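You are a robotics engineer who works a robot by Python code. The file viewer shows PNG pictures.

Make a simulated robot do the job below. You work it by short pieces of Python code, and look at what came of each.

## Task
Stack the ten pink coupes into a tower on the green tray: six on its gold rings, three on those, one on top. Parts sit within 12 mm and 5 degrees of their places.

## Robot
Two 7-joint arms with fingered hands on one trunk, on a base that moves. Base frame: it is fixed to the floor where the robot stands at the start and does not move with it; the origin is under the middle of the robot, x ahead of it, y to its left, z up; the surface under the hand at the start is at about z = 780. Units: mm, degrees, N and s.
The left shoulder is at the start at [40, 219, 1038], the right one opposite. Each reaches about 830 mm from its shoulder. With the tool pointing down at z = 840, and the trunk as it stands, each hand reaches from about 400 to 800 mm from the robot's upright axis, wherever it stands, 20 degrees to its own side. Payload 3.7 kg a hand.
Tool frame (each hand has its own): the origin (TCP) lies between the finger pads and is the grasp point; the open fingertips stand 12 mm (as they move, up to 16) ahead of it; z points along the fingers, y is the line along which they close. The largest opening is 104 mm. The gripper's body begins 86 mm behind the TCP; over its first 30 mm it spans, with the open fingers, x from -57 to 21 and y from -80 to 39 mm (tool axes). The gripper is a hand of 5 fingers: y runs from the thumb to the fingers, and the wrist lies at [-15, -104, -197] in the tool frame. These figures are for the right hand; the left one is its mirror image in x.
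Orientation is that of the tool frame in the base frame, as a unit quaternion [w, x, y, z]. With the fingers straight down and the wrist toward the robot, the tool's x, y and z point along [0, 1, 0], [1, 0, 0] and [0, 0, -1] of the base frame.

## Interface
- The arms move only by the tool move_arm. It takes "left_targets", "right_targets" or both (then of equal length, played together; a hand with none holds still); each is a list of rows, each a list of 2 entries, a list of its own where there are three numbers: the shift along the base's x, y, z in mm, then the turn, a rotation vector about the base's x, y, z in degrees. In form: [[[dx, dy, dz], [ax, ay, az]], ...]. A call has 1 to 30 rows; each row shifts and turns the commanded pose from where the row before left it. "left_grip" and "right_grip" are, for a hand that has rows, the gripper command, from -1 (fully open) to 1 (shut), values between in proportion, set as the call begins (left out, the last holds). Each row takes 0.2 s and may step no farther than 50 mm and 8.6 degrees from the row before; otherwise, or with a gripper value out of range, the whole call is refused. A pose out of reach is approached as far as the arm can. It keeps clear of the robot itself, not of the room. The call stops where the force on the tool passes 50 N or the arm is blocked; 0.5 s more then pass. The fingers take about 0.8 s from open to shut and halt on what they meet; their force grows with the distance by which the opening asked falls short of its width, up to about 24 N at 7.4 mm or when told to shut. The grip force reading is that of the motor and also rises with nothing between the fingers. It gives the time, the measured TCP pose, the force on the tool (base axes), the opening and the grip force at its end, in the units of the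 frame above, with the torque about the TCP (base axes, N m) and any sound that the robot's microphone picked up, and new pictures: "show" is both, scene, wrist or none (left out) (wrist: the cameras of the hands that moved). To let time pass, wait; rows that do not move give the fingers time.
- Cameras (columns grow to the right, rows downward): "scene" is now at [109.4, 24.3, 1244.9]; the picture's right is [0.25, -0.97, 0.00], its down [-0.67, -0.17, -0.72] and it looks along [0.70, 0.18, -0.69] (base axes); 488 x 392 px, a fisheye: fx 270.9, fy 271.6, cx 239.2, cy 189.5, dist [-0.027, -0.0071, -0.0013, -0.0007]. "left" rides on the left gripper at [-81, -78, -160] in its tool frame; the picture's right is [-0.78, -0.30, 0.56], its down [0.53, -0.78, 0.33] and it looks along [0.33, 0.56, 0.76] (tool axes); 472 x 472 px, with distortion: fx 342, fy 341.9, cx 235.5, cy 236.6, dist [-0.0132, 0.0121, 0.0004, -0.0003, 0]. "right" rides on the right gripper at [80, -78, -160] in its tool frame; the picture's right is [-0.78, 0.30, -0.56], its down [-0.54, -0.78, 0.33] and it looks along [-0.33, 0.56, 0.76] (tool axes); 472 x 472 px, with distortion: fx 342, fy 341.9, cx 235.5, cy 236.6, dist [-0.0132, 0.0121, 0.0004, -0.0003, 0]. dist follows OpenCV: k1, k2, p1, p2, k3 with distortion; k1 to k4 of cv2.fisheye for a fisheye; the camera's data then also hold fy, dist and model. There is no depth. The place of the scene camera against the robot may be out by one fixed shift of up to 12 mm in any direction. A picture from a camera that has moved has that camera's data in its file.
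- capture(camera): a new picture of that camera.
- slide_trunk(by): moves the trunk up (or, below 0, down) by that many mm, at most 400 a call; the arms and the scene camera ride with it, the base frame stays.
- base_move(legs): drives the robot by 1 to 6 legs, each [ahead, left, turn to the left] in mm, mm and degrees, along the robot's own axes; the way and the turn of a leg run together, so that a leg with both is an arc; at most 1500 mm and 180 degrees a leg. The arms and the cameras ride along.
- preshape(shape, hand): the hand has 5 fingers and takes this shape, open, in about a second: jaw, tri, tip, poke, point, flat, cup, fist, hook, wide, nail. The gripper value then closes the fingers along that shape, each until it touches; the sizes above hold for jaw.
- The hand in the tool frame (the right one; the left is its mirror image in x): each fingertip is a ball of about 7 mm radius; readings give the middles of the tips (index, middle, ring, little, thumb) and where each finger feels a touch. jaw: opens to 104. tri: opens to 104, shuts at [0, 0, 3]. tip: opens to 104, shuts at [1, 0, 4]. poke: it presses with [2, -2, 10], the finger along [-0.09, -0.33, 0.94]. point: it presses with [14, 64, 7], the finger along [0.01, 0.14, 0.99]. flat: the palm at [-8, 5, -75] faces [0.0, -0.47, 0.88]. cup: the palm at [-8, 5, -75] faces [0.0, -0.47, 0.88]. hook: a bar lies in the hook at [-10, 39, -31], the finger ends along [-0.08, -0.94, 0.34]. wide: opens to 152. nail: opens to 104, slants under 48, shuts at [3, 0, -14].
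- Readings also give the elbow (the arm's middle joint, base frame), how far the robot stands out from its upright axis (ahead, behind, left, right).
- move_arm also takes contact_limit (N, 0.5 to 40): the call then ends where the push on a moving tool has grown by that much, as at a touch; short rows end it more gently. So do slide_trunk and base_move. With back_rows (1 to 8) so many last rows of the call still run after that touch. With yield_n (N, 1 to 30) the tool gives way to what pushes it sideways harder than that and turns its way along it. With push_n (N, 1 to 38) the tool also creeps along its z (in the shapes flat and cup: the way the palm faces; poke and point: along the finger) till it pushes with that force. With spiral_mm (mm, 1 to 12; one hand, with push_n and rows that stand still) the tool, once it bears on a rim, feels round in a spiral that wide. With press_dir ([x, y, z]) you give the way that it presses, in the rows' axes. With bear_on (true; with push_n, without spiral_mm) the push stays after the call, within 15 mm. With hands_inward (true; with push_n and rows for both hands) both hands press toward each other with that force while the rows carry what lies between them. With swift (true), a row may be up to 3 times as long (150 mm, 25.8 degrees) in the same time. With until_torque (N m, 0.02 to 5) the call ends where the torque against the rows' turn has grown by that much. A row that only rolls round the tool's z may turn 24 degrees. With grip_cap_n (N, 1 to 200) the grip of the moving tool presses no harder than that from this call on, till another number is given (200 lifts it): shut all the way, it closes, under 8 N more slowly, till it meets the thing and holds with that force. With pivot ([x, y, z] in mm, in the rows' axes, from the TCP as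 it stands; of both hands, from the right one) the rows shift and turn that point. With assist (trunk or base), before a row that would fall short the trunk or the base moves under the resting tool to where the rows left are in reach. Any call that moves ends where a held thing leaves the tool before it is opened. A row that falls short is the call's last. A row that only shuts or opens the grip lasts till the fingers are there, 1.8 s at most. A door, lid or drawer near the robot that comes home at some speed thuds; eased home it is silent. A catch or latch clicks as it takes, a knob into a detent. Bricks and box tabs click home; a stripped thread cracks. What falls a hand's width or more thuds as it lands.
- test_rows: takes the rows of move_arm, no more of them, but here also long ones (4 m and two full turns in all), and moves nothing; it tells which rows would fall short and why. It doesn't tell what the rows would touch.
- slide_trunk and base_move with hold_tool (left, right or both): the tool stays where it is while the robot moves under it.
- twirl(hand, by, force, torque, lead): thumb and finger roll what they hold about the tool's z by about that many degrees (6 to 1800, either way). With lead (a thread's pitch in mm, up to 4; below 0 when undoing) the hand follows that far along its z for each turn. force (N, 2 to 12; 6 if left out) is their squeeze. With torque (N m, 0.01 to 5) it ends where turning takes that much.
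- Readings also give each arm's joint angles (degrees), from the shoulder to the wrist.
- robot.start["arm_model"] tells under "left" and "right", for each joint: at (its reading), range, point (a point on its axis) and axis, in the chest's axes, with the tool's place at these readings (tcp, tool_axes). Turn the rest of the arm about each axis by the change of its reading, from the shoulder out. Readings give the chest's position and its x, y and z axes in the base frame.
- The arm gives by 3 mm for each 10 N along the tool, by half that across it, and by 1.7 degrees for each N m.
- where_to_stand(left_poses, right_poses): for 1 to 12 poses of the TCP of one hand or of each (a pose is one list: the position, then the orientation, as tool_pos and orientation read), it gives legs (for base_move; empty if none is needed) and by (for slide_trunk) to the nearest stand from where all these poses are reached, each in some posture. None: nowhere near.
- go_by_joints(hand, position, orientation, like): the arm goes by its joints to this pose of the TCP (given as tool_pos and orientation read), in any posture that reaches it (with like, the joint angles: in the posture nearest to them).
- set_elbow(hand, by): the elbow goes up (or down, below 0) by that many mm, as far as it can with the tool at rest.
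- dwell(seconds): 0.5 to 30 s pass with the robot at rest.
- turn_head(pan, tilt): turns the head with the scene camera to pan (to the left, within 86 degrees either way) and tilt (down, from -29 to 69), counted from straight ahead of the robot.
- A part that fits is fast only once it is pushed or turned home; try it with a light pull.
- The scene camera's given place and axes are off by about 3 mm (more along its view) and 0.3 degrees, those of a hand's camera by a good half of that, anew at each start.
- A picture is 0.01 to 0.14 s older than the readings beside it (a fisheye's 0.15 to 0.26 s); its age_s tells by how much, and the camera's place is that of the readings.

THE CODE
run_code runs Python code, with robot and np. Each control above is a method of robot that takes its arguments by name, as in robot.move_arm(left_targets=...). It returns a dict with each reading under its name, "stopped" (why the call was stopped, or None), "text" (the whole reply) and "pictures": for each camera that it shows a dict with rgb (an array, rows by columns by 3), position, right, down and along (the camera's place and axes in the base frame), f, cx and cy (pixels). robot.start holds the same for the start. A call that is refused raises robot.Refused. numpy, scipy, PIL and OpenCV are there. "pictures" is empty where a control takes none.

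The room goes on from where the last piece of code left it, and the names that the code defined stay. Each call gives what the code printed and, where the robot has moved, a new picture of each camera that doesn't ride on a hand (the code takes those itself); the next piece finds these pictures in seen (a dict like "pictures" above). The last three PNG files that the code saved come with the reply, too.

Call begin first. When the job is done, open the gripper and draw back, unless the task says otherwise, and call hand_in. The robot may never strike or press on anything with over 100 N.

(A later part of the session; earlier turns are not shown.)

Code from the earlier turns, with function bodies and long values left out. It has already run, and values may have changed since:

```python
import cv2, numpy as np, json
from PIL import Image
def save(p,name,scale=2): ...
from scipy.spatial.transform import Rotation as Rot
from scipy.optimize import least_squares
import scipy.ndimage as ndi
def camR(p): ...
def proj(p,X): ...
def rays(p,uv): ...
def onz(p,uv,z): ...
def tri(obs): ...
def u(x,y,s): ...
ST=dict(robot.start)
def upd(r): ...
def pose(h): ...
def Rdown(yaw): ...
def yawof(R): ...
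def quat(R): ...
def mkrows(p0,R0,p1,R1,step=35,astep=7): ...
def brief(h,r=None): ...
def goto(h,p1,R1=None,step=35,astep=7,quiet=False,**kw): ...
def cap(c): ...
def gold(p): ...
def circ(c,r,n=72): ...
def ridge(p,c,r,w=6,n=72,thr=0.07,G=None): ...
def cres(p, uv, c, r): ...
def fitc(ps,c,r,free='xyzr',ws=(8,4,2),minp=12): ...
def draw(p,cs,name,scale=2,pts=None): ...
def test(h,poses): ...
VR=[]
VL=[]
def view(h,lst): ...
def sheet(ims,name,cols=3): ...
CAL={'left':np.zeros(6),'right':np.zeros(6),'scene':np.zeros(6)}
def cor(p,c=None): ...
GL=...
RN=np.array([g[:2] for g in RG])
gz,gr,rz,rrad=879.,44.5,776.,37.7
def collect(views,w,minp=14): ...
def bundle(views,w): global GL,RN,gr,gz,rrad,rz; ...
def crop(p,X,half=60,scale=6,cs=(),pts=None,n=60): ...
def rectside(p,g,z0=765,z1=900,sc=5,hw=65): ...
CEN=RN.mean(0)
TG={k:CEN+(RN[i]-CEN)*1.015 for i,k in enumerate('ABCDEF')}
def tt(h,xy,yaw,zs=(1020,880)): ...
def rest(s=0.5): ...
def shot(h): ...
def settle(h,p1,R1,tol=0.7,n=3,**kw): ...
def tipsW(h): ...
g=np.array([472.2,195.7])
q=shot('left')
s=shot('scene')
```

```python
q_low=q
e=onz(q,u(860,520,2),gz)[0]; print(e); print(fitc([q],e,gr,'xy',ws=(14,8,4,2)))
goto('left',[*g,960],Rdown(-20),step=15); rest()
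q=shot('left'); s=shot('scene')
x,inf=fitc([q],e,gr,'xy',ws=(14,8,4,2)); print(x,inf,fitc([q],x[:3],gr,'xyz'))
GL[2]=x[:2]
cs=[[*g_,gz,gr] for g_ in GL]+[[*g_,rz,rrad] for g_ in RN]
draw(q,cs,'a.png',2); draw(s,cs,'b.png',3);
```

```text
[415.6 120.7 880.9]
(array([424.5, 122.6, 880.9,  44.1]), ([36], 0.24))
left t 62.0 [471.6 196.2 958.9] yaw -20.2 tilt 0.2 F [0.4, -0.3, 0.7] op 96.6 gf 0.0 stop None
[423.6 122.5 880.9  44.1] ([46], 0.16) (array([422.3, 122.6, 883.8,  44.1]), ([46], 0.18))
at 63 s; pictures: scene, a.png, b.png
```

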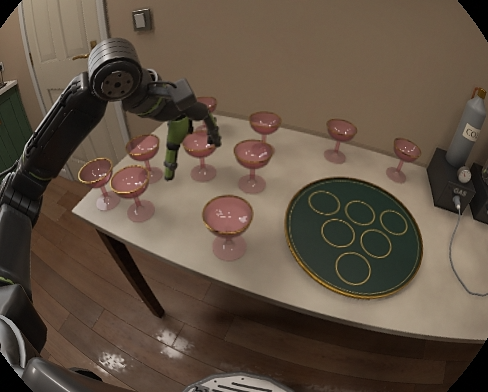

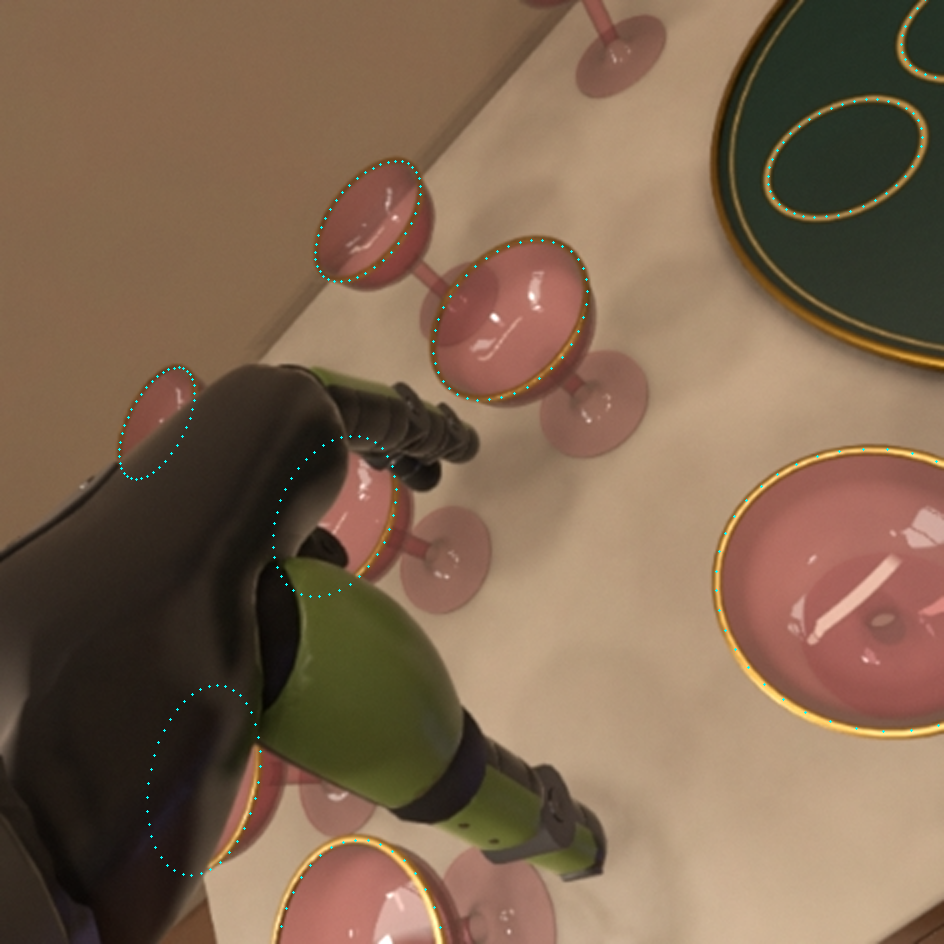

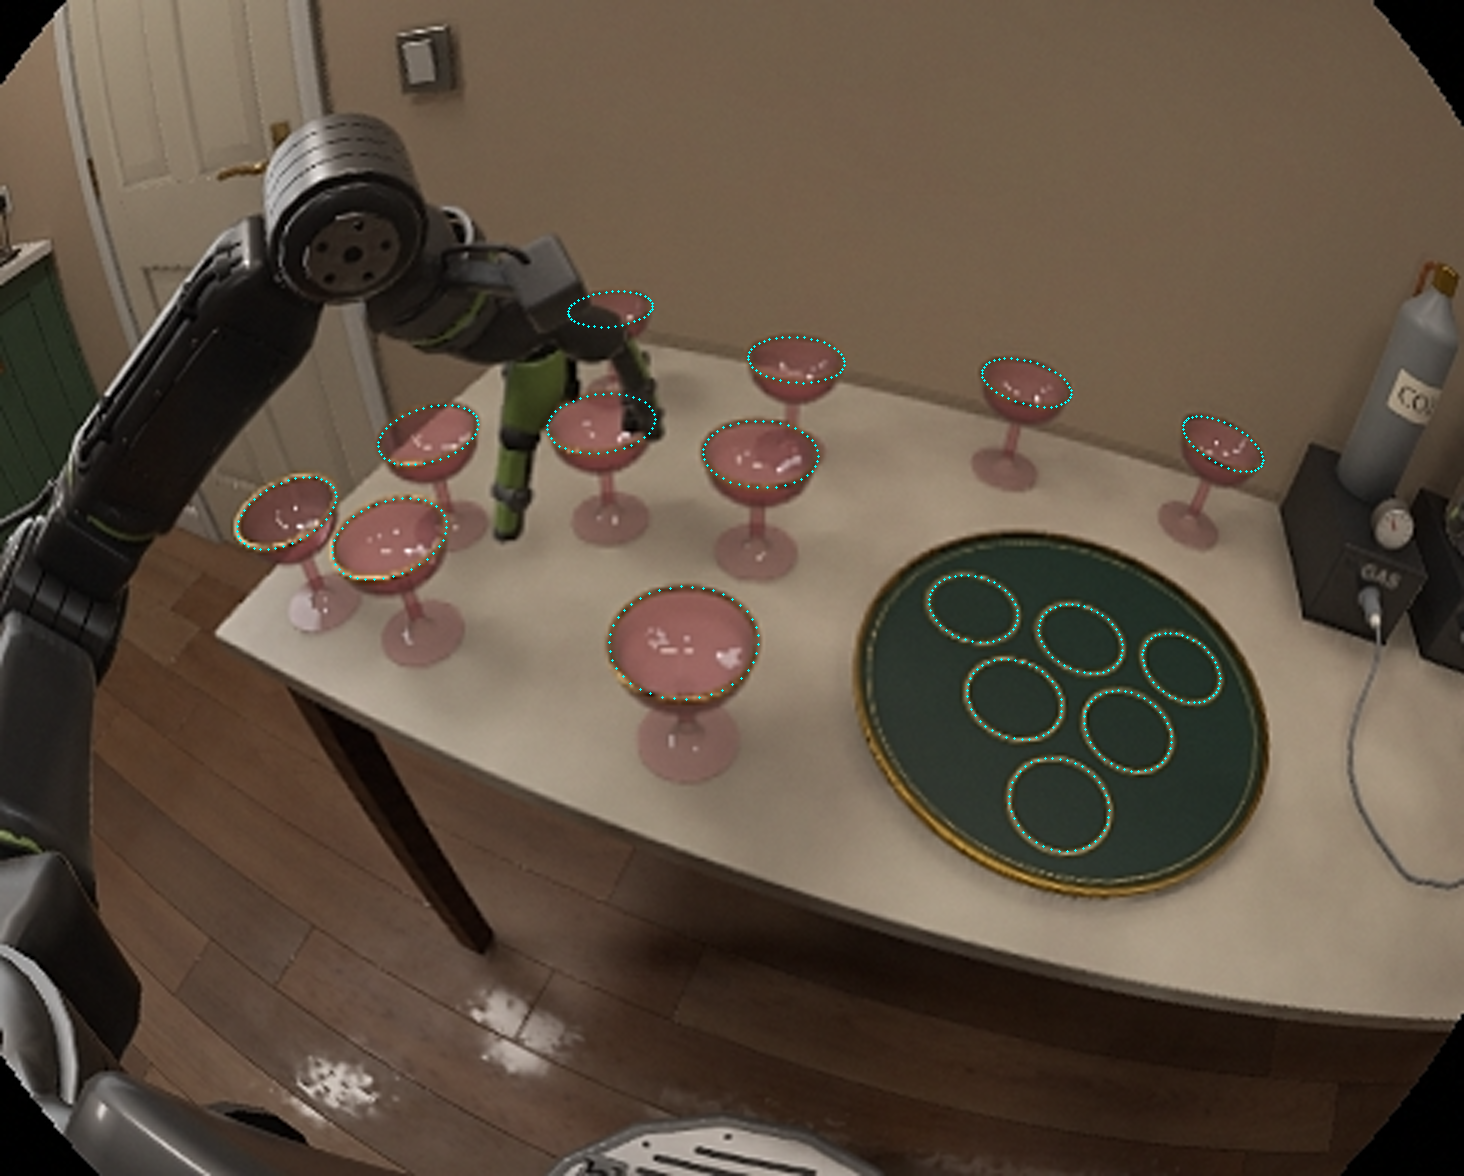

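```python
np.set_printoptions(precision=2)
MNT={}
for h,V in (('left',VL),('right',VR)):
    ps=[];rs_=[]
    for p in V:
        tp,tR=p['tool']; ps.append(tR.inv().apply(p['position']-tp)); rs_.append(tR.inv()*Rot.from_matrix(camR(p).T))
    m=Rot.concatenate(rs_).mean(); print(h,np.array(ps),np.array([np.degrees((r*m.inv()).as_rotvec()) for r in rs_]))
    MNT[h]=(np.mean(ps,0),m)
np.set_printoptions(precision=1)
def locate(h,g,z=None,ws=(8,4,2),free='xy'):
    q=shot(h); x,inf=fitc([q],[*g,gz if z is None else z],gr,free,ws=ws); return x,inf,q
g=GL[2].copy(); Y=Rdown(-30)
goto('left',[*g,960],Y); goto('left',[*g,930],Y,step=15); rest()
x,inf,q=locate('left',g); print(x,inf)
assert inf[0][0]>40 and np.linalg.norm(x[:2]-g)<5
g=x[:2]
goto('left',[*g,900],Y,step=10); settle('left',[*g,900],Y)
x,inf,q=locate('left',g); print(x,inf,pose('left')[0])
assert inf[0][0]>35 and np.linalg.norm(x[:2]-g)<3
g=(g+x[:2])/2
goto('left',[*g,877],Y,step=2.5,contact_limit=2.5); rest(); brief('left')
x,inf,q=locate('left',g); print(x,inf)
draw(q,[[*g,gz,gr]],'a.png',2,tipsW('left'))
s=shot('scene'); Image.fromarray(crop(s,[*g,870],55,8,pts=tipsW('left'))).save('b.png')
```

```text
left [[ -79.77  -79.23 -159.1 ]
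 [ -79.57  -77.53 -160.2 ]
 [ -79.47  -77.63 -159.1 ]
 [ -80.29  -78.95 -160.07]
 [ -81.52  -80.43 -158.77]
 [ -80.65  -77.59 -160.22]
 [ -80.75  -77.39 -160.77]] [[-0.04 -0.04  0.04]
 [-0.02  0.    0.02]
 [-0.12 -0.01  0.  ]
 [ 0.16 -0.06 -0.12]
 [-0.06  0.05 -0.  ]
 [ 0.04  0.07  0.06]
 [ 0.04 -0.01  0.01]]
right [[  79.88  -77.53 -160.7 ]
 [  78.72  -78.48 -160.5 ]
 [  80.63  -78.28 -160.56]
 [  80.53  -77.94 -159.54]
 [  80.36  -77.03 -159.02]
 [  79.84  -77.58 -161.53]] [[-0.01  0.01 -0.06]
 [-0.09  0.16 -0.06]
 [-0.02 -0.03 -0.07]
 [-0.09 -0.03  0.16]
 [ 0.17 -0.21 -0.05]
 [ 0.04  0.1   0.08]]
left t 66.4 [424.9 123.3 958.5] yaw -29.6 tilt 0.6 F [0.4, 0.5, 0.0] op 96.6 gf 0.0 stop None
left t 67.4 [422.9 120.9 931.4] yaw -30.2 tilt 0.0 F [-0.6, 1.2, 0.2] op 96.6 gf 0.0 stop None
[424.4 122.4 880.9  44.1] ([65], 0.19)
left t 69.8 [422.5 123.4 899.4] yaw -30.2 tilt 0.0 F [-0.2, 0.2, -0.7] op 96.6 gf 0.1 stop None
[424.  123.2 880.9  44.1] ([49], 0.29) [423.5 121.7 899.6]
left t 77.3 [423.8 124.  877.4] yaw -30.0 tilt 0.3 F [-0.5, 0.5, 0.2] op 96.6 gf 0.2 stop None
left t 78.0 [425.5 123.6 877.1] yaw -30.0 tilt 0.3 F [-0.2, -0.8, 0.0] op 96.6 gf 0.0 stop None
[424.1 122.1 880.9  44.1] ([43], 0.25)
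at 79 s; pictures: scene, a.png, b.png
```

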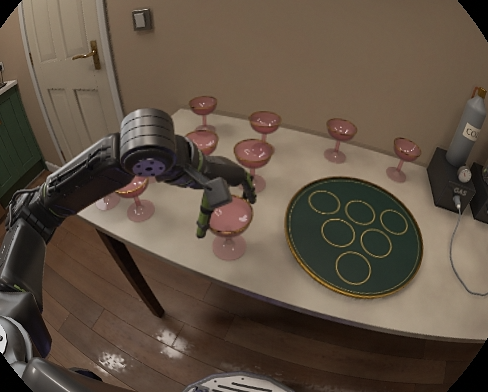

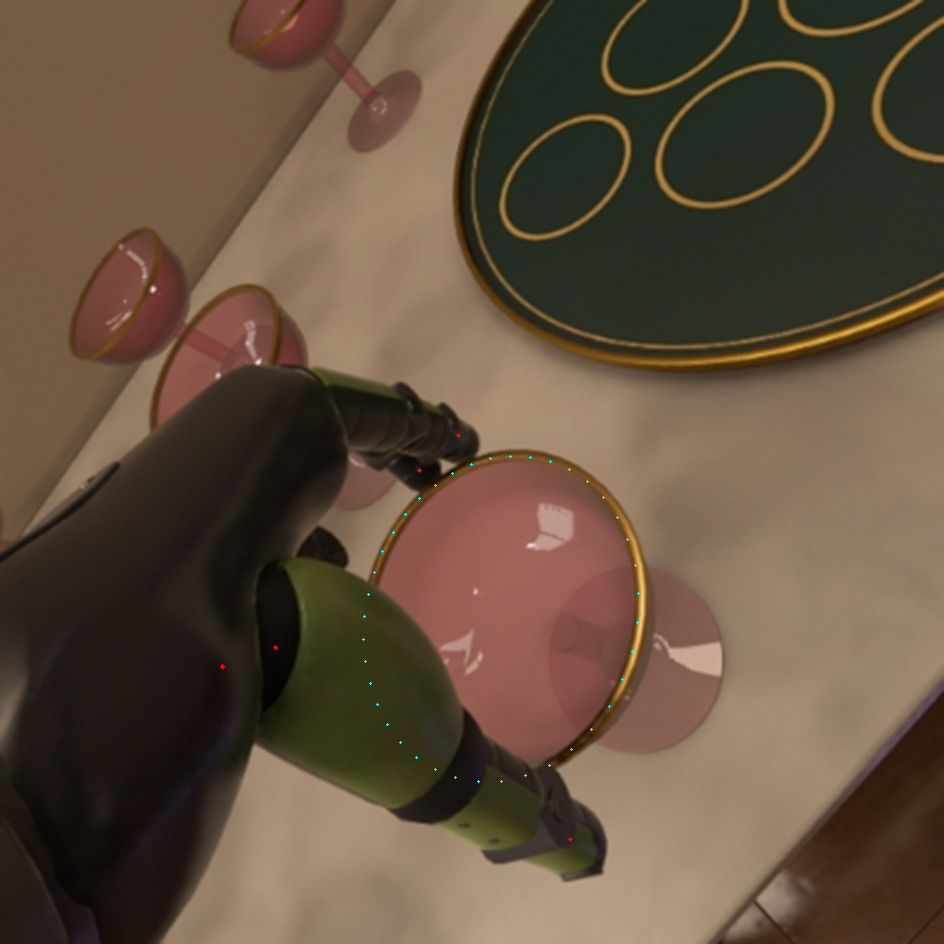

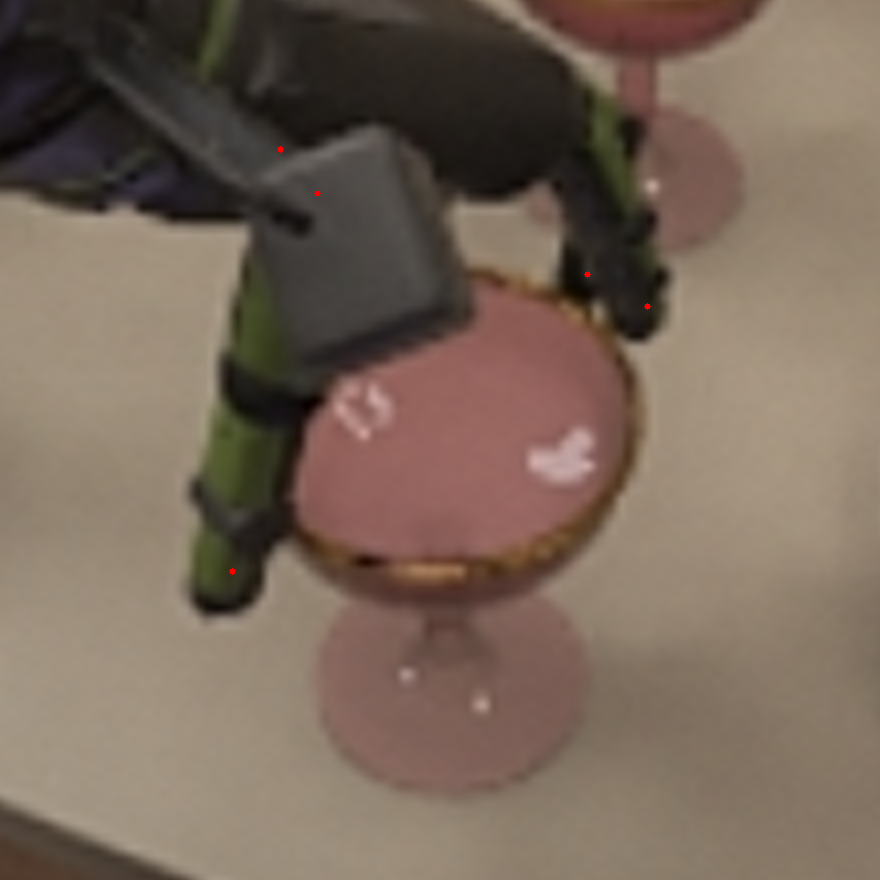

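```python
Z0=[[0,0,0],[0,0,0]]
r=upd(robot.move_arm(left_targets=[Z0],left_grip=1,grip_cap_n=6)); print(r['text'].split('right_tool')[0])
r=rest(1.0); print(r['text'].split('right_tool')[0])
x,inf,q=locate('left',g); print(x,inf)
draw(q,[[*g,gz,gr],[*g,780,35]],'a.png',2,tipsW('left'))
s=shot('scene'); Image.fromarray(crop(s,[*g,870],55,8,pts=tipsW('left'))).save('b.png')
```

```text
t: 82.0
left_tool_pos: [425.5, 123.7, 877.0]
left_orientation: [0.002, 0.866, 0.5, 0.002]
left_ft_force: [0.5, -0.4, 0.6]
left_mean force: [0.05, 0.12, 0.0]
left_ft_torque: [0.0, -0.02, 0.02]
left_opening: 88.1
left_gripper_force: 0.0
left_shape: tri
left_fingertips: [[-8.9, 50.3, 4.2], [8.9, 48.2, 3.9], [25.7, -7.4, -55.4], [35.7, -8.2, -62.0], [0.5, -54.7, 2.7]]
left_touch: [-, [7.5, 40.2, 3.6], -, -, -]
left_joint angles: [62.9, 46.5, -50.3, 128.1, 61.5, -87.8, 38.8]
left_elbow: [252.7, 438.5, 945.4]

t: 83.1
left_tool_pos: [425.5, 123.7, 876.8]
left_orientation: [0.002, 0.866, 0.5, 0.002]
left_ft_force: [0.3, 0.5, 0.0]
left_mean force: [-0.19, -0.04, 0.23]
left_ft_torque: [0.01, -0.02, 0.01]
left_opening: 84.1
left_gripper_force: 5.9
left_shape: tri
left_fingertips: [[-8.4, 47.5, 3.7], [9.4, 46.4, 3.8], [25.0, -7.7, -61.9], [36.0, -7.2, -67.7], [-0.4, -51.4, 3.2]]
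left_touch: [[-9.4, 44.4, -7.5], [7.1, 41.1, 2.8], -, -, [-0.7, -44.0, -10.0]]
left_joint angles: [62.9, 46.5, -50.4, 128.1, 61.5, -87.8, 38.8]
left_elbow: [252.7, 438.5, 945.4]

[423.9 121.8 880.9  44.1] ([40], 0.35)
at 83 s; pictures: scene, a.png, b.png
```

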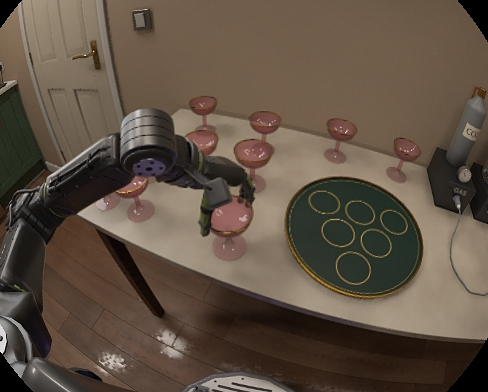

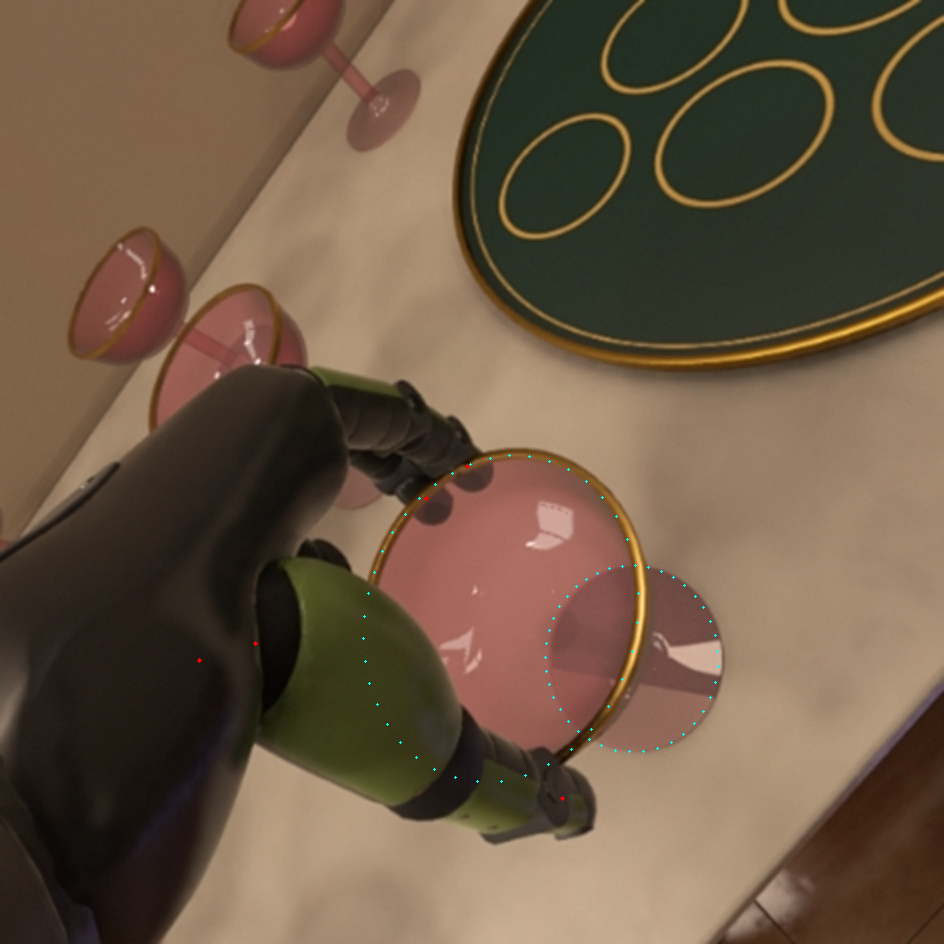

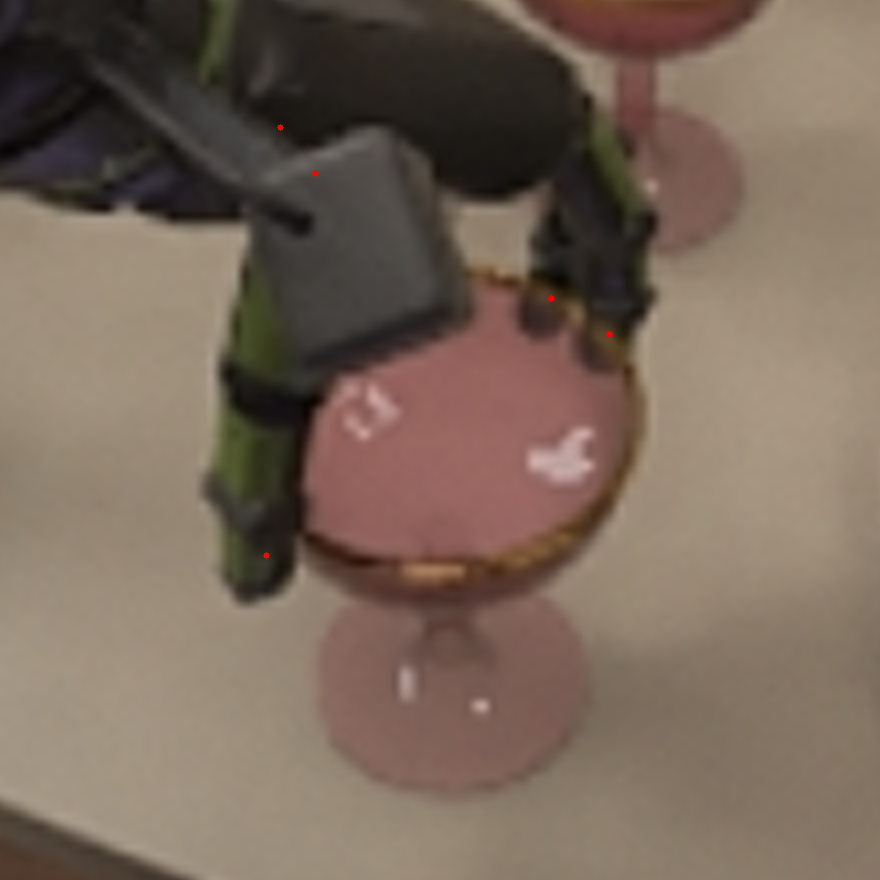

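```python
def pink(p):
    a=p['rgb'].astype(float); return (a[...,0]-a[...,1])/(a[...,0]+a[...,1]+20)
def edge(p,c,r,w=6,n=72,thr=0.02):
    G=ndi.gaussian_filter(pink(p),0.7); uv=proj(p,circ(c,r,n)); cc=proj(p,c)[0]
    tg=np.roll(uv,-1,0)-np.roll(uv,1,0); nm=np.c_[tg[:,1],-tg[:,0]]; nm/=np.linalg.norm(nm,axis=1)[:,None]
    nm*=np.sign(((uv-cc)*nm).sum(1))[:,None]
    s=np.arange(-w-2,w+2.01,0.25); out=[]; H,W=G.shape; Gd=gold(p)
    for a,m in zip(uv,nm):
        q=a+s[:,None]*m
        if q.min()<1 or q[:,0].max()>W-2 or q[:,1].max()>H-2: continue
        v=ndi.map_coordinates(G,[q[:,1],q[:,0]],order=1)
        if ndi.map_coordinates(Gd,[q[:,1],q[:,0]],order=1).max()>0.27: continue
        k=6; sc=ndi.gaussian_filter1d(v[:-2*k]-v[2*k:],2); i=np.argmax(sc)
        if sc[i]>thr: out.append(q[i+k])
    return np.array(out).reshape(-1,2)
def fitfoot(p,c,r=35,ws=(8,4,2)):
    x=np.array(c,float)
    for w in ws:
        uv=edge(p,x,r,w)
        if len(uv)<10: return None,None
        s=least_squares(lambda v:cres(p,uv,[*v,x[2]],r),x[:2],loss='cauchy',f_scale=w/4); x[:2]=s.x
    return x,(len(uv),round(float(np.median(np.abs(s.fun))),2))
def camtool(q):
    # tool pose from the (corrected) camera pose
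    h=q['hand']; c=CAL[h]; M=Rot.from_rotvec(np.radians(c[3:])).as_matrix().T@camR(q); pos=q['position']-c[:3]@M
    R=Rot.from_matrix(M.T)*MNT[h][1].inv(); return pos-R.apply(MNT[h][0]),R
HG=101.0
q0=q; tp0,tR0=camtool(q0); print(tp0,fitfoot(q0,[*g,gz-HG]),fitc([q0],[*g,gz],gr,'xyz'))
r=upd(robot.move_arm(left_targets=[[[0,0,2],[0,0,0]]]*4+[[[0,0,4],[0,0,0]]]*3)); r=rest(1.5); print(r['text'].split('right_tool')[0])
q=shot('left'); tp,tR=camtool(q); dz=tp[2]-tp0[2]; print(tp)
a,ia=fitc([q],[*g,gz+dz],gr,'xyz'); print(a,ia); b,ib=fitfoot(q,[*g,a[2]-HG]); print(b,ib)
draw(q,[a,[*b,35]],'a.png',2,tipsW('left'));
```

```text
[425.5 123.3 876. ] (array([423.1, 122. , 779.9]), (53, 0.23)) (array([424.7, 121.7, 880.1,  44.1]), ([39], 0.28))
t: 86.4
left_tool_pos: [424.7, 123.5, 895.8]
left_orientation: [0.002, 0.866, 0.5, 0.002]
left_ft_force: [0.1, 0.2, -1.2]
left_mean force: [-0.15, 0.02, -1.34]
left_ft_torque: [-0.04, -0.05, 0.01]
left_opening: 85.5
left_gripper_force: 5.6
left_shape: tri
left_fingertips: [[-8.0, 48.5, 3.6], [9.9, 44.6, 4.3], [24.9, -4.1, -65.6], [37.0, -5.1, -69.5], [-0.4, -51.4, 3.2]]
left_touch: [[-9.6, 42.7, -8.1], [7.1, 40.5, 2.3], -, -, [0.6, -44.5, -7.4]]
left_joint angles: [65.7, 45.6, -49.1, 127.4, 64.3, -90.2, 39.0]
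left_elbow: [258.4, 434.6, 955.6]

[425.7 124.5 897.2]
[424.4 123.2 901.9  44.1] ([40], 0.26)
[423.5 123.9 800.9] (66, 0.22)
at 86 s; pictures: scene, a.png
```

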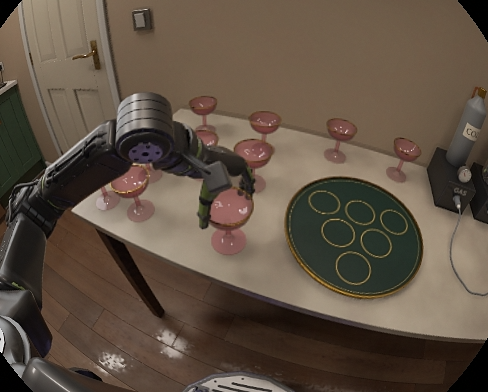

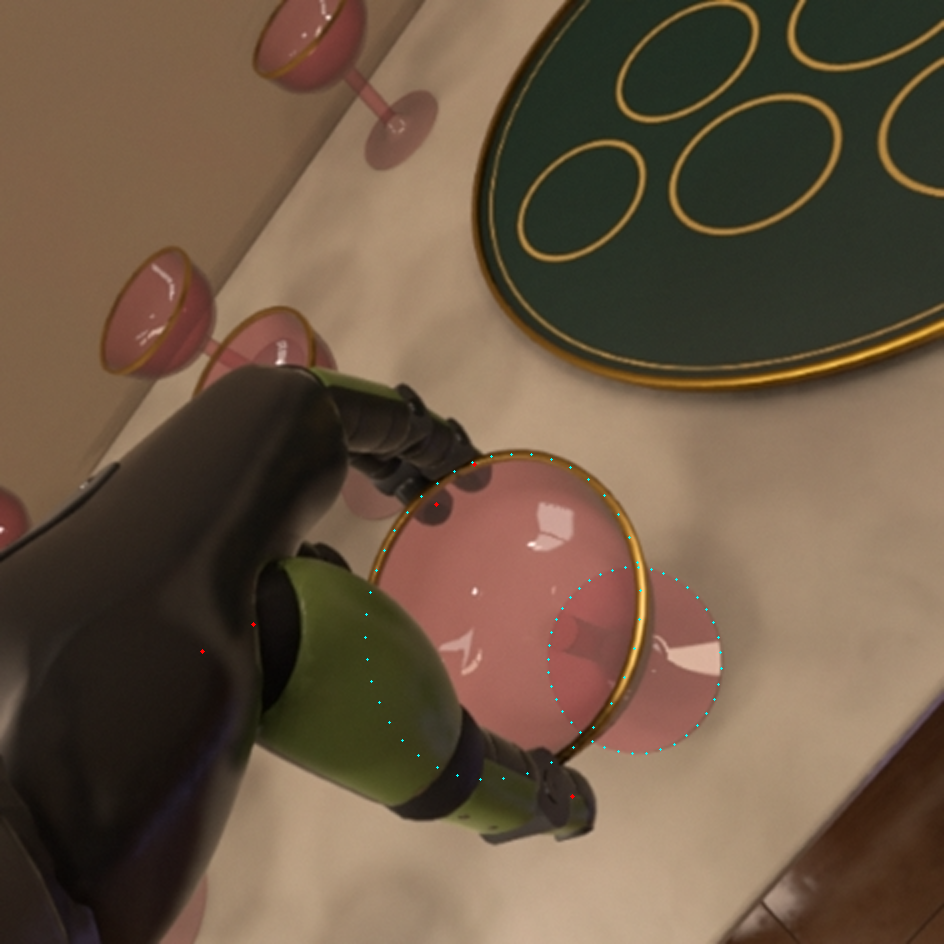

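```python
HOLD={'left':tR.inv().apply(a[:3]-tp)}; print(HOLD)
OCC={}   # placed coupes: name -> rim centre xyz
def refshift(q,ws=(6,3,2),minp=12):
    # xy shift of the mapped circles as seen in this picture
    refs=[[*RN[i],rz,rrad] for i,k in enumerate('ABCDEF') if k not in OCC and not OCC.get('_hide')]+[[*v,gr] for k,v in OCC.items()]
    G=gold(q); d=np.zeros(2)
    for w in ws:
        ob=[(c,ridge(q,[c[0]+d[0],c[1]+d[1],c[2]],c[3],w,G=G)) for c in refs]; ob=[o for o in ob if len(o[1])>=minp]
        if not ob: return np.zeros(2),None
        s=least_squares(lambda v:np.concatenate([cres(q,uv,[c[0]+v[0],c[1]+v[1],c[2]],c[3]) for c,uv in ob]),d,loss='cauchy',f_scale=w/4); d=s.x
    return d,([len(o[1]) for o in ob],round(float(np.median(np.abs(s.fun))),2))
def held(h):
    q=shot(h); tp,tR=camtool(q); c=tp+tR.apply(HOLD[h])
    a,ia=fitc([q],c,gr,'xy',ws=(5,3,2)); b,ib=fitfoot(q,[c[0],c[1],c[2]-HG],ws=(6,3,2)); d,idd=refshift(q)
    print(' rim',a[:3] if a is not None else None,ia,'foot',b,ib,'shift',d,idd,'dev',(a[:3]-c) if a is not None else None)
    return a,b,d,q
def mapcs(): return [[*g_,rz,rrad] for g_ in RN]+[[*v,gr] for v in OCC.values()]
h='left'; Y=Rdown(-38)
goto(h,[*pose(h)[0][:2],1010],step=20)
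off=Y.apply(HOLD[h])
goto(h,[*(TG['B']-off[:2]),1010],Y,step=25); rest()
a,b,d,q=held(h); print(ST['left_joint angles'],ST['left_elbow'])
goto(h,[*(TG['B']-off[:2]),915],Y,step=15); rest()
a,b,d,q=held(h); print(ST['left_joint angles'],ST['left_elbow'])
draw(q,mapcs()+[a],'a.png',2);
```

```text
{'left': array([-1.8, -0.5, -4.7])}
left t 88.0 [ 424.4  122.8 1012.4] yaw -30.0 tilt 0.3 F [0.7, 0.8, -1.4] op 85.5 gf 5.9 stop None
left t 91.1 [ 583.6 -158.5 1006.8] yaw -38.2 tilt 0.1 F [-0.2, 0.4, -1.6] op 85.5 gf 5.8 stop None
 rim [ 580.9 -159.  1009.9] ([42], 0.26) foot [ 579.1 -158.3  908.9] (68, 0.25) shift [-1.2  1.4] ([61, 44, 72, 49, 38], 0.33) dev [-0.1 -0.1  0. ]
[98.9, -11.3, -66.4, 45.5, 69.4, -76.1, 17.9] [341.1, 140.8, 1098.5]
left t 94.1 [ 580.4 -156.5  917.8] yaw -38.2 tilt 0.1 F [-0.6, 0.4, -1.9] op 84.8 gf 6.1 stop None
 rim [ 579.6 -158.5  922.8] ([43], 0.36) foot [ 577.7 -158.4  821.8] (67, 0.27) shift [ 0.4 -0.6] ([39, 38, 72, 42, 40], 0.7) dev [ 0.1 -0.3  0. ]
[97.2, -5.6, -85.1, 55.4, 78.1, -63.5, 26.1] [350.0, 169.7, 1076.8]
at 95 s; pictures: scene, a.png
```

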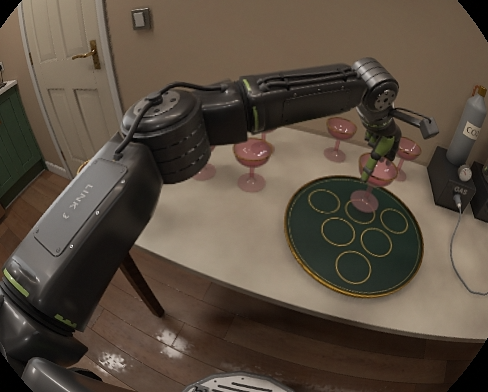

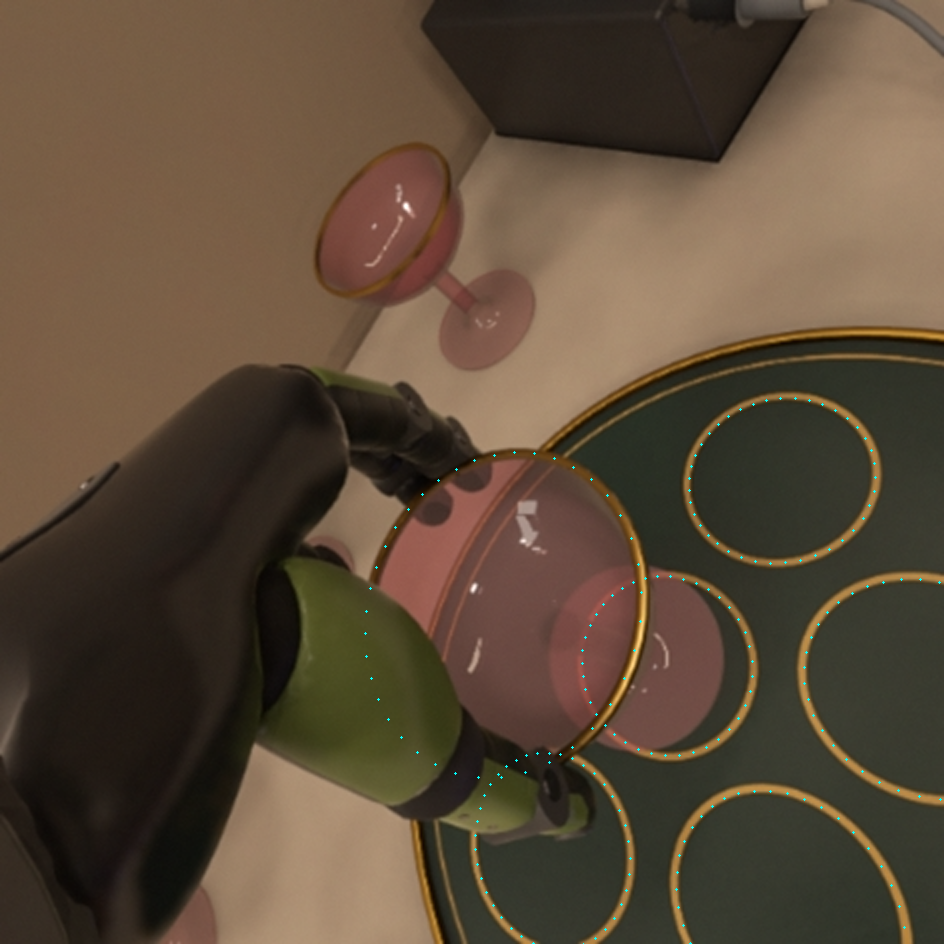

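```python
def nudge(h,d,step=6,**kw):
    d=np.array(d,float); n=int(max(1,np.ceil(np.linalg.norm(d)/step)))
    r=upd(robot.move_arm(**{h+'_targets':[[(d/n).tolist(),[0,0,0]]]*n},**kw))
    if r['stopped']: print('STOP',r['stopped'])
    return r
def err(a,b,d,tg):
    c=a[:2] if b is None or np.linalg.norm(b[:2]-a[:2])>5 else (a[:2]+b[:2])/2
    return tg+d-c
e=err(a,b,d,TG['B']); print(e)
nudge(h,[*e,-(a[2]-HG-rz-8)]); rest(); a,b,d,q=held(h); e=err(a,b,d,TG['B']); print(e)
if np.linalg.norm(e)>0.7:
    nudge(h,[*e,0]); rest(); a,b,d,q=held(h); e=err(a,b,d,TG['B']); print(e)
brief(h)
r=nudge(h,[0,0,-13],step=0.7,contact_limit=2.0); r=rest(1.0); print(r['text'].split('right_tool')[0])
a,b,d,q=held(h); print(err(a,b,d,TG['B']))
draw(q,mapcs()+[a],'a.png',2);
```

```text
[ 1.5 -1.7]
 rim [ 580.9 -160.3  894.2] ([41], 0.29) foot [ 579.2 -160.   793.2] (66, 0.51) shift [-0.6 -0.2] ([25, 40, 72, 38, 39], 0.55) dev [ 0.  -0.4  0. ]
[-0.9  0.5]
 rim [ 580.3 -158.9  894.1] ([40], 0.34) foot [ 578.8 -158.4  793.1] (65, 0.75) shift [-0.5 -0.1] ([25, 40, 72, 38, 40], 0.67) dev [-0.1 -0.4  0. ]
[-0.3 -0.9]
left t 97.6 [ 582.9 -157.5  889.8] yaw -38.2 tilt 0.1 F [0.3, 1.0, -2.0] op 84.8 gf 5.8 stop None
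STOP stopped in row 12 (left hand): the force on the tool changed by as much as was asked; the commanded pose now lies on the row's line, as far along as the tool got
t: 101.5
left_tool_pos: [582.2, -157.7, 882.7]
left_orientation: [0.0, 0.9, 0.437, -0.001]
left_ft_force: [-0.1, -0.2, -1.8]
left_mean force: [0.17, -0.35, -1.27]
left_ft_torque: [0.0, 0.0, 0.0]
left_opening: 84.8
left_gripper_force: 6.5
left_shape: tri
left_fingertips: [[-9.1, 48.0, 3.1], [9.9, 44.6, 4.3], [25.4, -4.4, -66.0], [37.2, -4.6, -70.7], [-0.3, -51.1, 4.4]]
left_touch: [[-9.1, 44.0, -8.4], [6.8, 40.9, 3.0], -, -, [-0.6, -44.4, -8.2]]
left_joint angles: [94.5, -5.2, -88.1, 56.8, 76.5, -60.0, 27.9]
left_elbow: [353.0, 170.7, 1062.0]

 rim [ 579.9 -159.6  888.4] ([38], 0.22) foot [ 581.9 -163.9  787.4] (35, 0.86) shift [ 0.7 -0.5] ([24, 39, 72, 38, 40], 0.81) dev [ 0.  -0.6  0. ]
[-0.5  1.8]
at 102 s; pictures: scene, a.png
```

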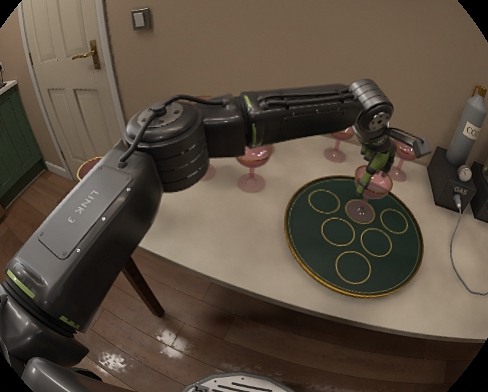

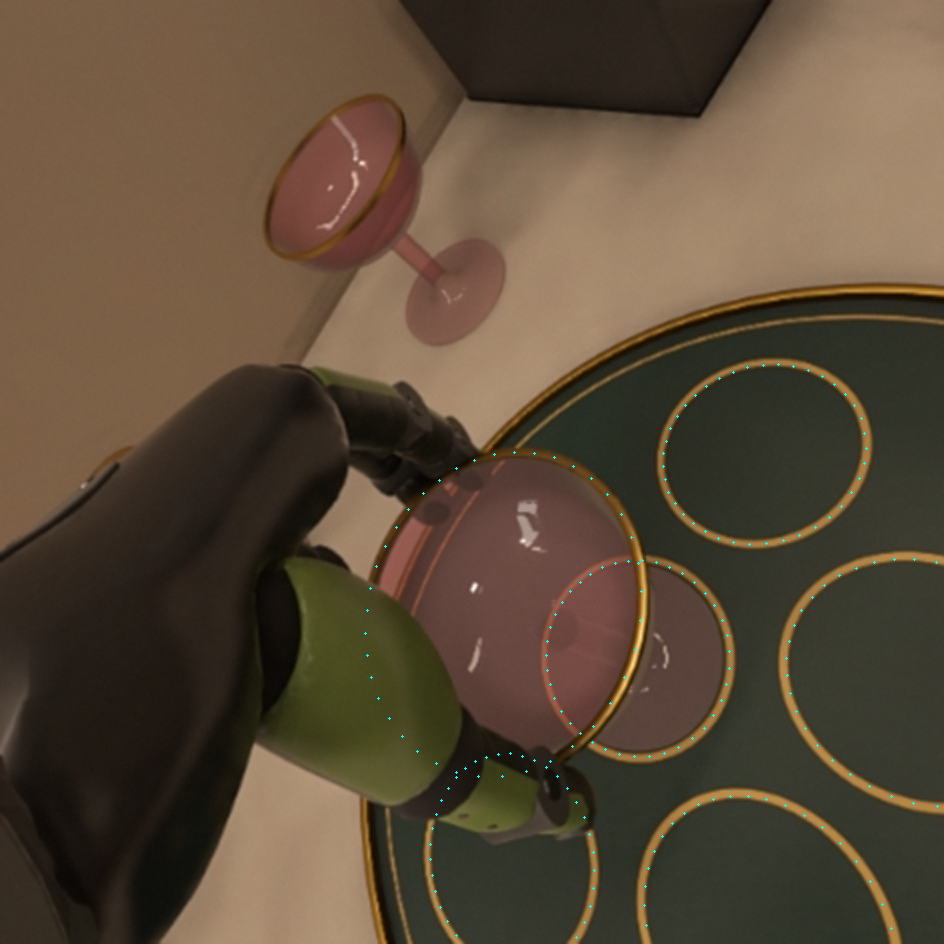

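```python
def fz(h,s=0.8):
    r=rest(s); return np.array(r[h+'_mean force'])
for i in range(8):
    nudge(h,[0,0,-0.6]); f=fz(h); print(i,pose(h)[0],f)
    if f[2]>0.0: break
```

```text
0 [ 581.8 -157.3  881.8] [-0.6 -0.8  0.6]
at 103 s; pictures: scene
```

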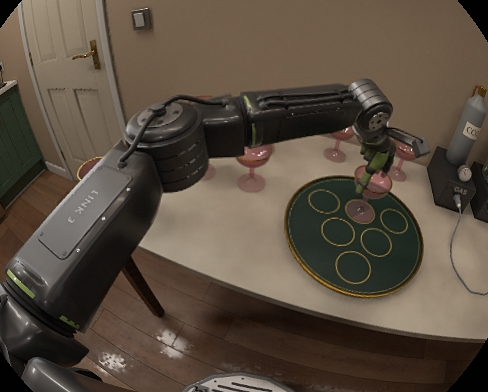

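```python
r=upd(robot.move_arm(left_targets=[Z0]*3,left_grip=-1)); r=rest(0.8); print(r['text'].split('right_tool')[0])
a,b,d,q=held(h)
if not any(k.startswith('left_touch') for k in r):
    nudge(h,[0,0,20],step=3); nudge(h,[0,0,50],step=15); rest()
    q=shot(h); x,inf=fitc([q],[*TG['B'],887],gr,'xyz'); print(x,inf,refshift(q))
    draw(q,mapcs()+[x],'a.png',2)
```

```text
t: 105.4
left_tool_pos: [581.8, -157.5, 881.3]
left_orientation: [0.0, 0.9, 0.437, -0.001]
left_ft_force: [0.1, -0.3, 0.4]
left_mean force: [-0.21, -0.11, 0.06]
left_ft_torque: [0.01, 0.03, -0.01]
left_opening: 101.5
left_gripper_force: 0.1
left_shape: tri
left_fingertips: [[-8.8, 58.3, 2.9], [8.1, 59.2, 4.8], [24.7, -7.2, -55.6], [36.6, -7.6, -62.7], [-0.4, -60.2, 1.0]]
left_joint angles: [94.4, -5.2, -88.0, 56.7, 76.5, -60.0, 27.8]
left_elbow: [355.5, 169.5, 1061.3]

 rim [ 580.1 -159.3  887.9] ([40], 0.16) foot [ 583.7 -161.4  786.9] (34, 0.72) shift [ 0.9 -0.4] ([24, 40, 72, 38, 40], 0.75) dev [-0.2 -0.6  0. ]
[ 580.3 -158.8  888.    44.1] ([64], 0.16) (array([ 0.7, -0.1]), ([33, 33, 72, 45, 39], 0.59))
at 109 s; pictures: scene, a.png
```

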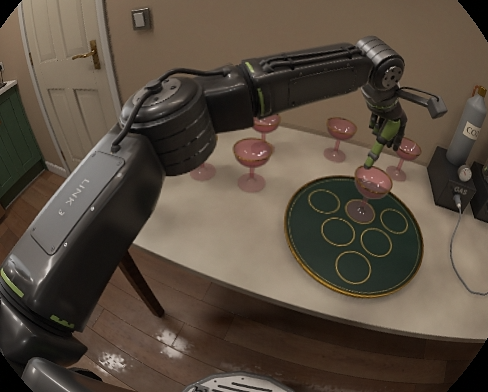

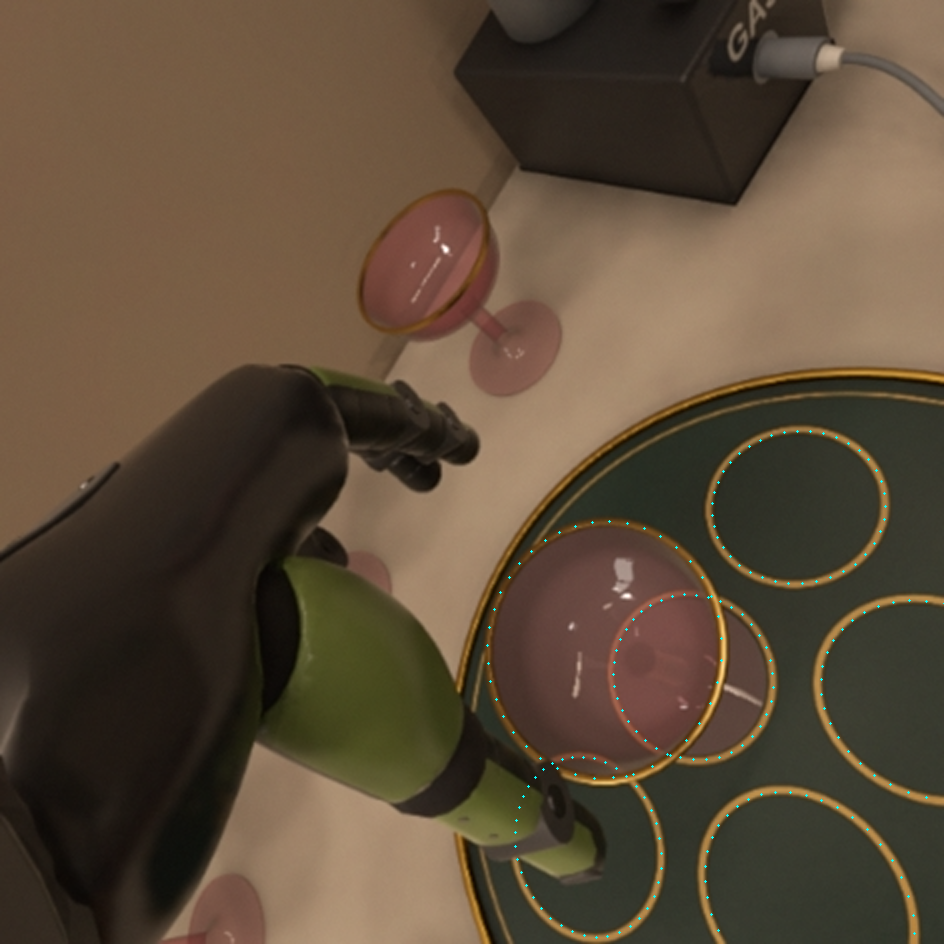

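```python
Z1=887.6
OCC['B']=np.array([579.6,-158.9,Z1]); LEFT={0,1,3,4,5,6,7,8,9}
def touch(h): 
    return ST.get(h+'_touch')
def upd(r):
    for k in ('left_touch','right_touch'):
        if 'left_tool_pos' in r and k not in r: ST.pop(k,None)
    for k,v in r.items():
        if k not in('pictures','text'): ST[k]=v
    for ln in r['text'].split('\n'):
        if any(w in ln.lower() for w in ('sound','heard','thud','clink','crack','click')): print('!!',ln)
    return r
def must(r):
    assert not r['stopped'], r['stopped']
    return r
def pick(h,i,yaw,zt=1010,zlift=1010):
    Y=Rdown(yaw); g=GL[i].copy(); p,_=pose(h)
    t=test(h,[([*p[:2],max(zt,p[2])],_),([*g,zt],Y),([*g,877],Y)]); assert 'every row' in t['text'],t['text']
    if p[2]<zt-5: must(goto(h,[*p[:2],zt],step=25,quiet=True))
    must(goto(h,[*g,zt],Y,step=30,quiet=True,**{h+'_grip':-1}))
    must(goto(h,[*g,935],Y,step=20,quiet=True)); rest()
    x,inf,q=locate(h,g); print('935',x,inf); draw(q,[[*g,gz,gr]],'a.png',2)
    assert inf[0][0]>35 and inf[1]<0.6 and np.linalg.norm(x[:2]-g)<8
    g=x[:2]; tp,tR=camtool(q); tp=(tp+pose(h)[0])/2
    must(nudge(h,np.array([*g,902])-tp,step=8)); rest()
    x,inf,q=locate(h,g); tp,tR=camtool(q); print('902',x,inf,tp,'elbow',ST[h+'_elbow']); draw(q,[[*g,gz,gr]],'a.png',2)
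    assert inf[0][0]>28 and inf[1]<0.7 and np.linalg.norm(x[:2]-g)<3
    e=x[:2]-tp[:2]; assert np.linalg.norm(e)<5
    must(nudge(h,[*e,-5],step=3))
    must(nudge(h,[0,0,877-(tp[2]+pose(h)[0][2]+5)/2+5],step=2.5,contact_limit=3)); rest()
    x,inf,q=locate(h,g); tp,tR=camtool(q); print('877',x,inf,tp,pose(h)[0]); draw(q,[[*g,gz,gr]],'a.png',2)
    assert inf[0][0]>25 and inf[1]<0.8 and np.linalg.norm(x[:2]-tp[:2])<3.5
    GL[i]=x[:2]
    return grab(h,i,zlift)
def grab(h,i,zlift=1010):
    g=GL[i]
    upd(robot.move_arm(**{h+'_targets':[Z0],h+'_grip':1},grip_cap_n=6)); rest(1.2)
    if ST[h+'_gripper_force']<4: rest(1.0)
    print('grip',ST[h+'_opening'],ST[h+'_gripper_force'],touch(h))
    assert 78<ST[h+'_opening']<92 and ST[h+'_gripper_force']>4
    q0=shot(h); tp0,_=camtool(q0)
    must(upd(robot.move_arm(**{h+'_targets':[[[0,0,2],[0,0,0]]]*4+[[[0,0,4],[0,0,0]]]*3}))); f=fz(h,1.2)
    q=shot(h); tp,tR=camtool(q)
    a,ia=fitc([q],[*g,gz+tp[2]-tp0[2]],gr,'xyz'); b,ib=fitfoot(q,[*g,a[2]-HG]); HOLD[h]=tR.inv().apply(a[:3]-tp)
    print('lift F',f,'rim',a,ia,'foot',b,ib,'HOLD',HOLD[h]); draw(q,[a,[*b,35]],'a.png',2)
    assert f[2]<-0.8 and np.linalg.norm(a[:2]-b[:2])<4
    LEFT.discard(i)
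    must(goto(h,[*pose(h)[0][:2],zlift],step=18))
def hover(h,tg,yaw,zrim,zt):
    Y=Rdown(yaw); off=Y.apply(HOLD[h]); p,R=pose(h)
    t=test(h,[([*p[:2],zt],R),([*(tg-off[:2]),zt],Y),([*(tg-off[:2]),zrim-off[2]],Y)]); assert 'every row' in t['text'],t['text']
    if p[2]<zt-5: must(goto(h,[*p[:2],zt],step=20,quiet=True))
    must(goto(h,[*(tg-off[:2]),zt],Y,step=22,astep=5)); rest()
    a,b,d,q=held(h); e=err(a,b,d,tg); print('err',e,'elbow',ST[h+'_elbow'],ST[h+'_joint angles'])
    draw(q,mapcs()+[a],'b.png',2); return a,e
def lower(h,name,tg,zrim):
    rest(); a,b,d,q=held(h); e=err(a,b,d,tg); assert np.linalg.norm(e)<7
    must(nudge(h,[*e,0],step=3))
    for dz,st in ((45,8),(20,4),(5,2.5)):
        if a[2]-zrim<dz+2: continue
        must(nudge(h,[0,0,zrim+dz-a[2]],step=st,contact_limit=3)); rest()
        a,b,d,q=held(h); e=err(a,b if dz>10 else None,d,tg); print(dz,'err',e); assert np.linalg.norm(e)<5
        if np.linalg.norm(e)>0.6: must(nudge(h,[*(e*0.8),0],step=2))
    f0=fz(h,1.2); print('free',f0); assert f0[2]<-0.7
    must(nudge(h,[0,0,-max(0.5,a[2]-zrim-2.5)],step=1))
    for k in range(12):
        f=fz(h); print(' ',pose(h)[0],f)
        if f[2]>f0[2]+1.1: break
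        must(nudge(h,[0,0,-0.6]))
    else: raise RuntimeError('no contact')
    a,b,d,q=held(h); print('down err',err(a,None,d,tg)); draw(q,mapcs()+[a],'b.png',2)
    assert abs(a[2]-zrim)<3.5
    return a
def release(h,name,tg,zrim):
    upd(robot.move_arm(**{h+'_targets':[Z0]*3,h+'_grip':-1})); f=fz(h); print('open',ST[h+'_opening'],touch(h),f,ST[h+'_fingertips'])
    assert touch(h) is None and ST[h+'_opening']>95
    must(nudge(h,[0,0,20],step=3)); must(nudge(h,[0,0,45],step=15)); rest()
    q=shot(h); x,inf=fitc([q],[*tg,zrim],gr,'xy'); x2,_=fitc([q],[*tg,zrim],gr,'xyz'); d,idd=refshift(q)
    OCC[name]=np.array([*(x[:2]-d),zrim]); print('placed',name,OCC[name],inf,'free z',x2,'off target',OCC[name][:2]-tg,d,idd)
    draw(q,mapcs(),'c.png',2)
pick('left',5,-38)
hover('left',TG['E'],-38,Z1,1015)
```

```text
935 [620.4 117.6 880.9  44.1] ([65], 0.09)
902 [620.6 118.3 880.9  44.1] ([46], 0.13) [619.7 117.  900.4] elbow [316.7, 373.6, 1056.7]
877 [621.8 119.3 880.9  44.1] ([45], 0.13) [620.5 120.3 879. ] [620.2 118.6 878.4]
grip 90.8 5.4 [[-8.1, 43.7, -6.9], [7.2, 41.6, 3.0], None, None, [-0.6, -43.1, -7.5]]
lift F [ 0.1  0.1 -1.1] rim [620.7 118.9 899.6  44.1] ([45], 0.31) foot [620.7 120.7 798.6] (67, 0.23) HOLD [-0.7  0.8 -3.1]
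left t 126.8 [ 620.4  118.5 1010.9] yaw -37.6 tilt 0.1 F [-0.7, -0.3, -1.5] op 89.1 gf 5.7 stop None
left t 130.5 [ 492.3 -192.4 1016.5] yaw -38.2 tilt 0.3 F [0.2, 0.1, -1.9] op 89.1 gf 5.9 stop None
 rim [ 492.4 -192.2 1017.7] ([39], 0.19) foot [ 490.8 -191.3  916.7] (61, 0.29) shift [-0.5  0.5] ([25, 35, 60, 45, 51], 0.29) dev [-0.5  0.3  0. ]
err [-0.1 -2.4] elbow [329.9, 160.7, 1151.9] [111.1, -6.9, -83.9, 66.3, 85.0, -71.6, 39.5]
at 131 s; pictures: scene, a.png, b.png
```

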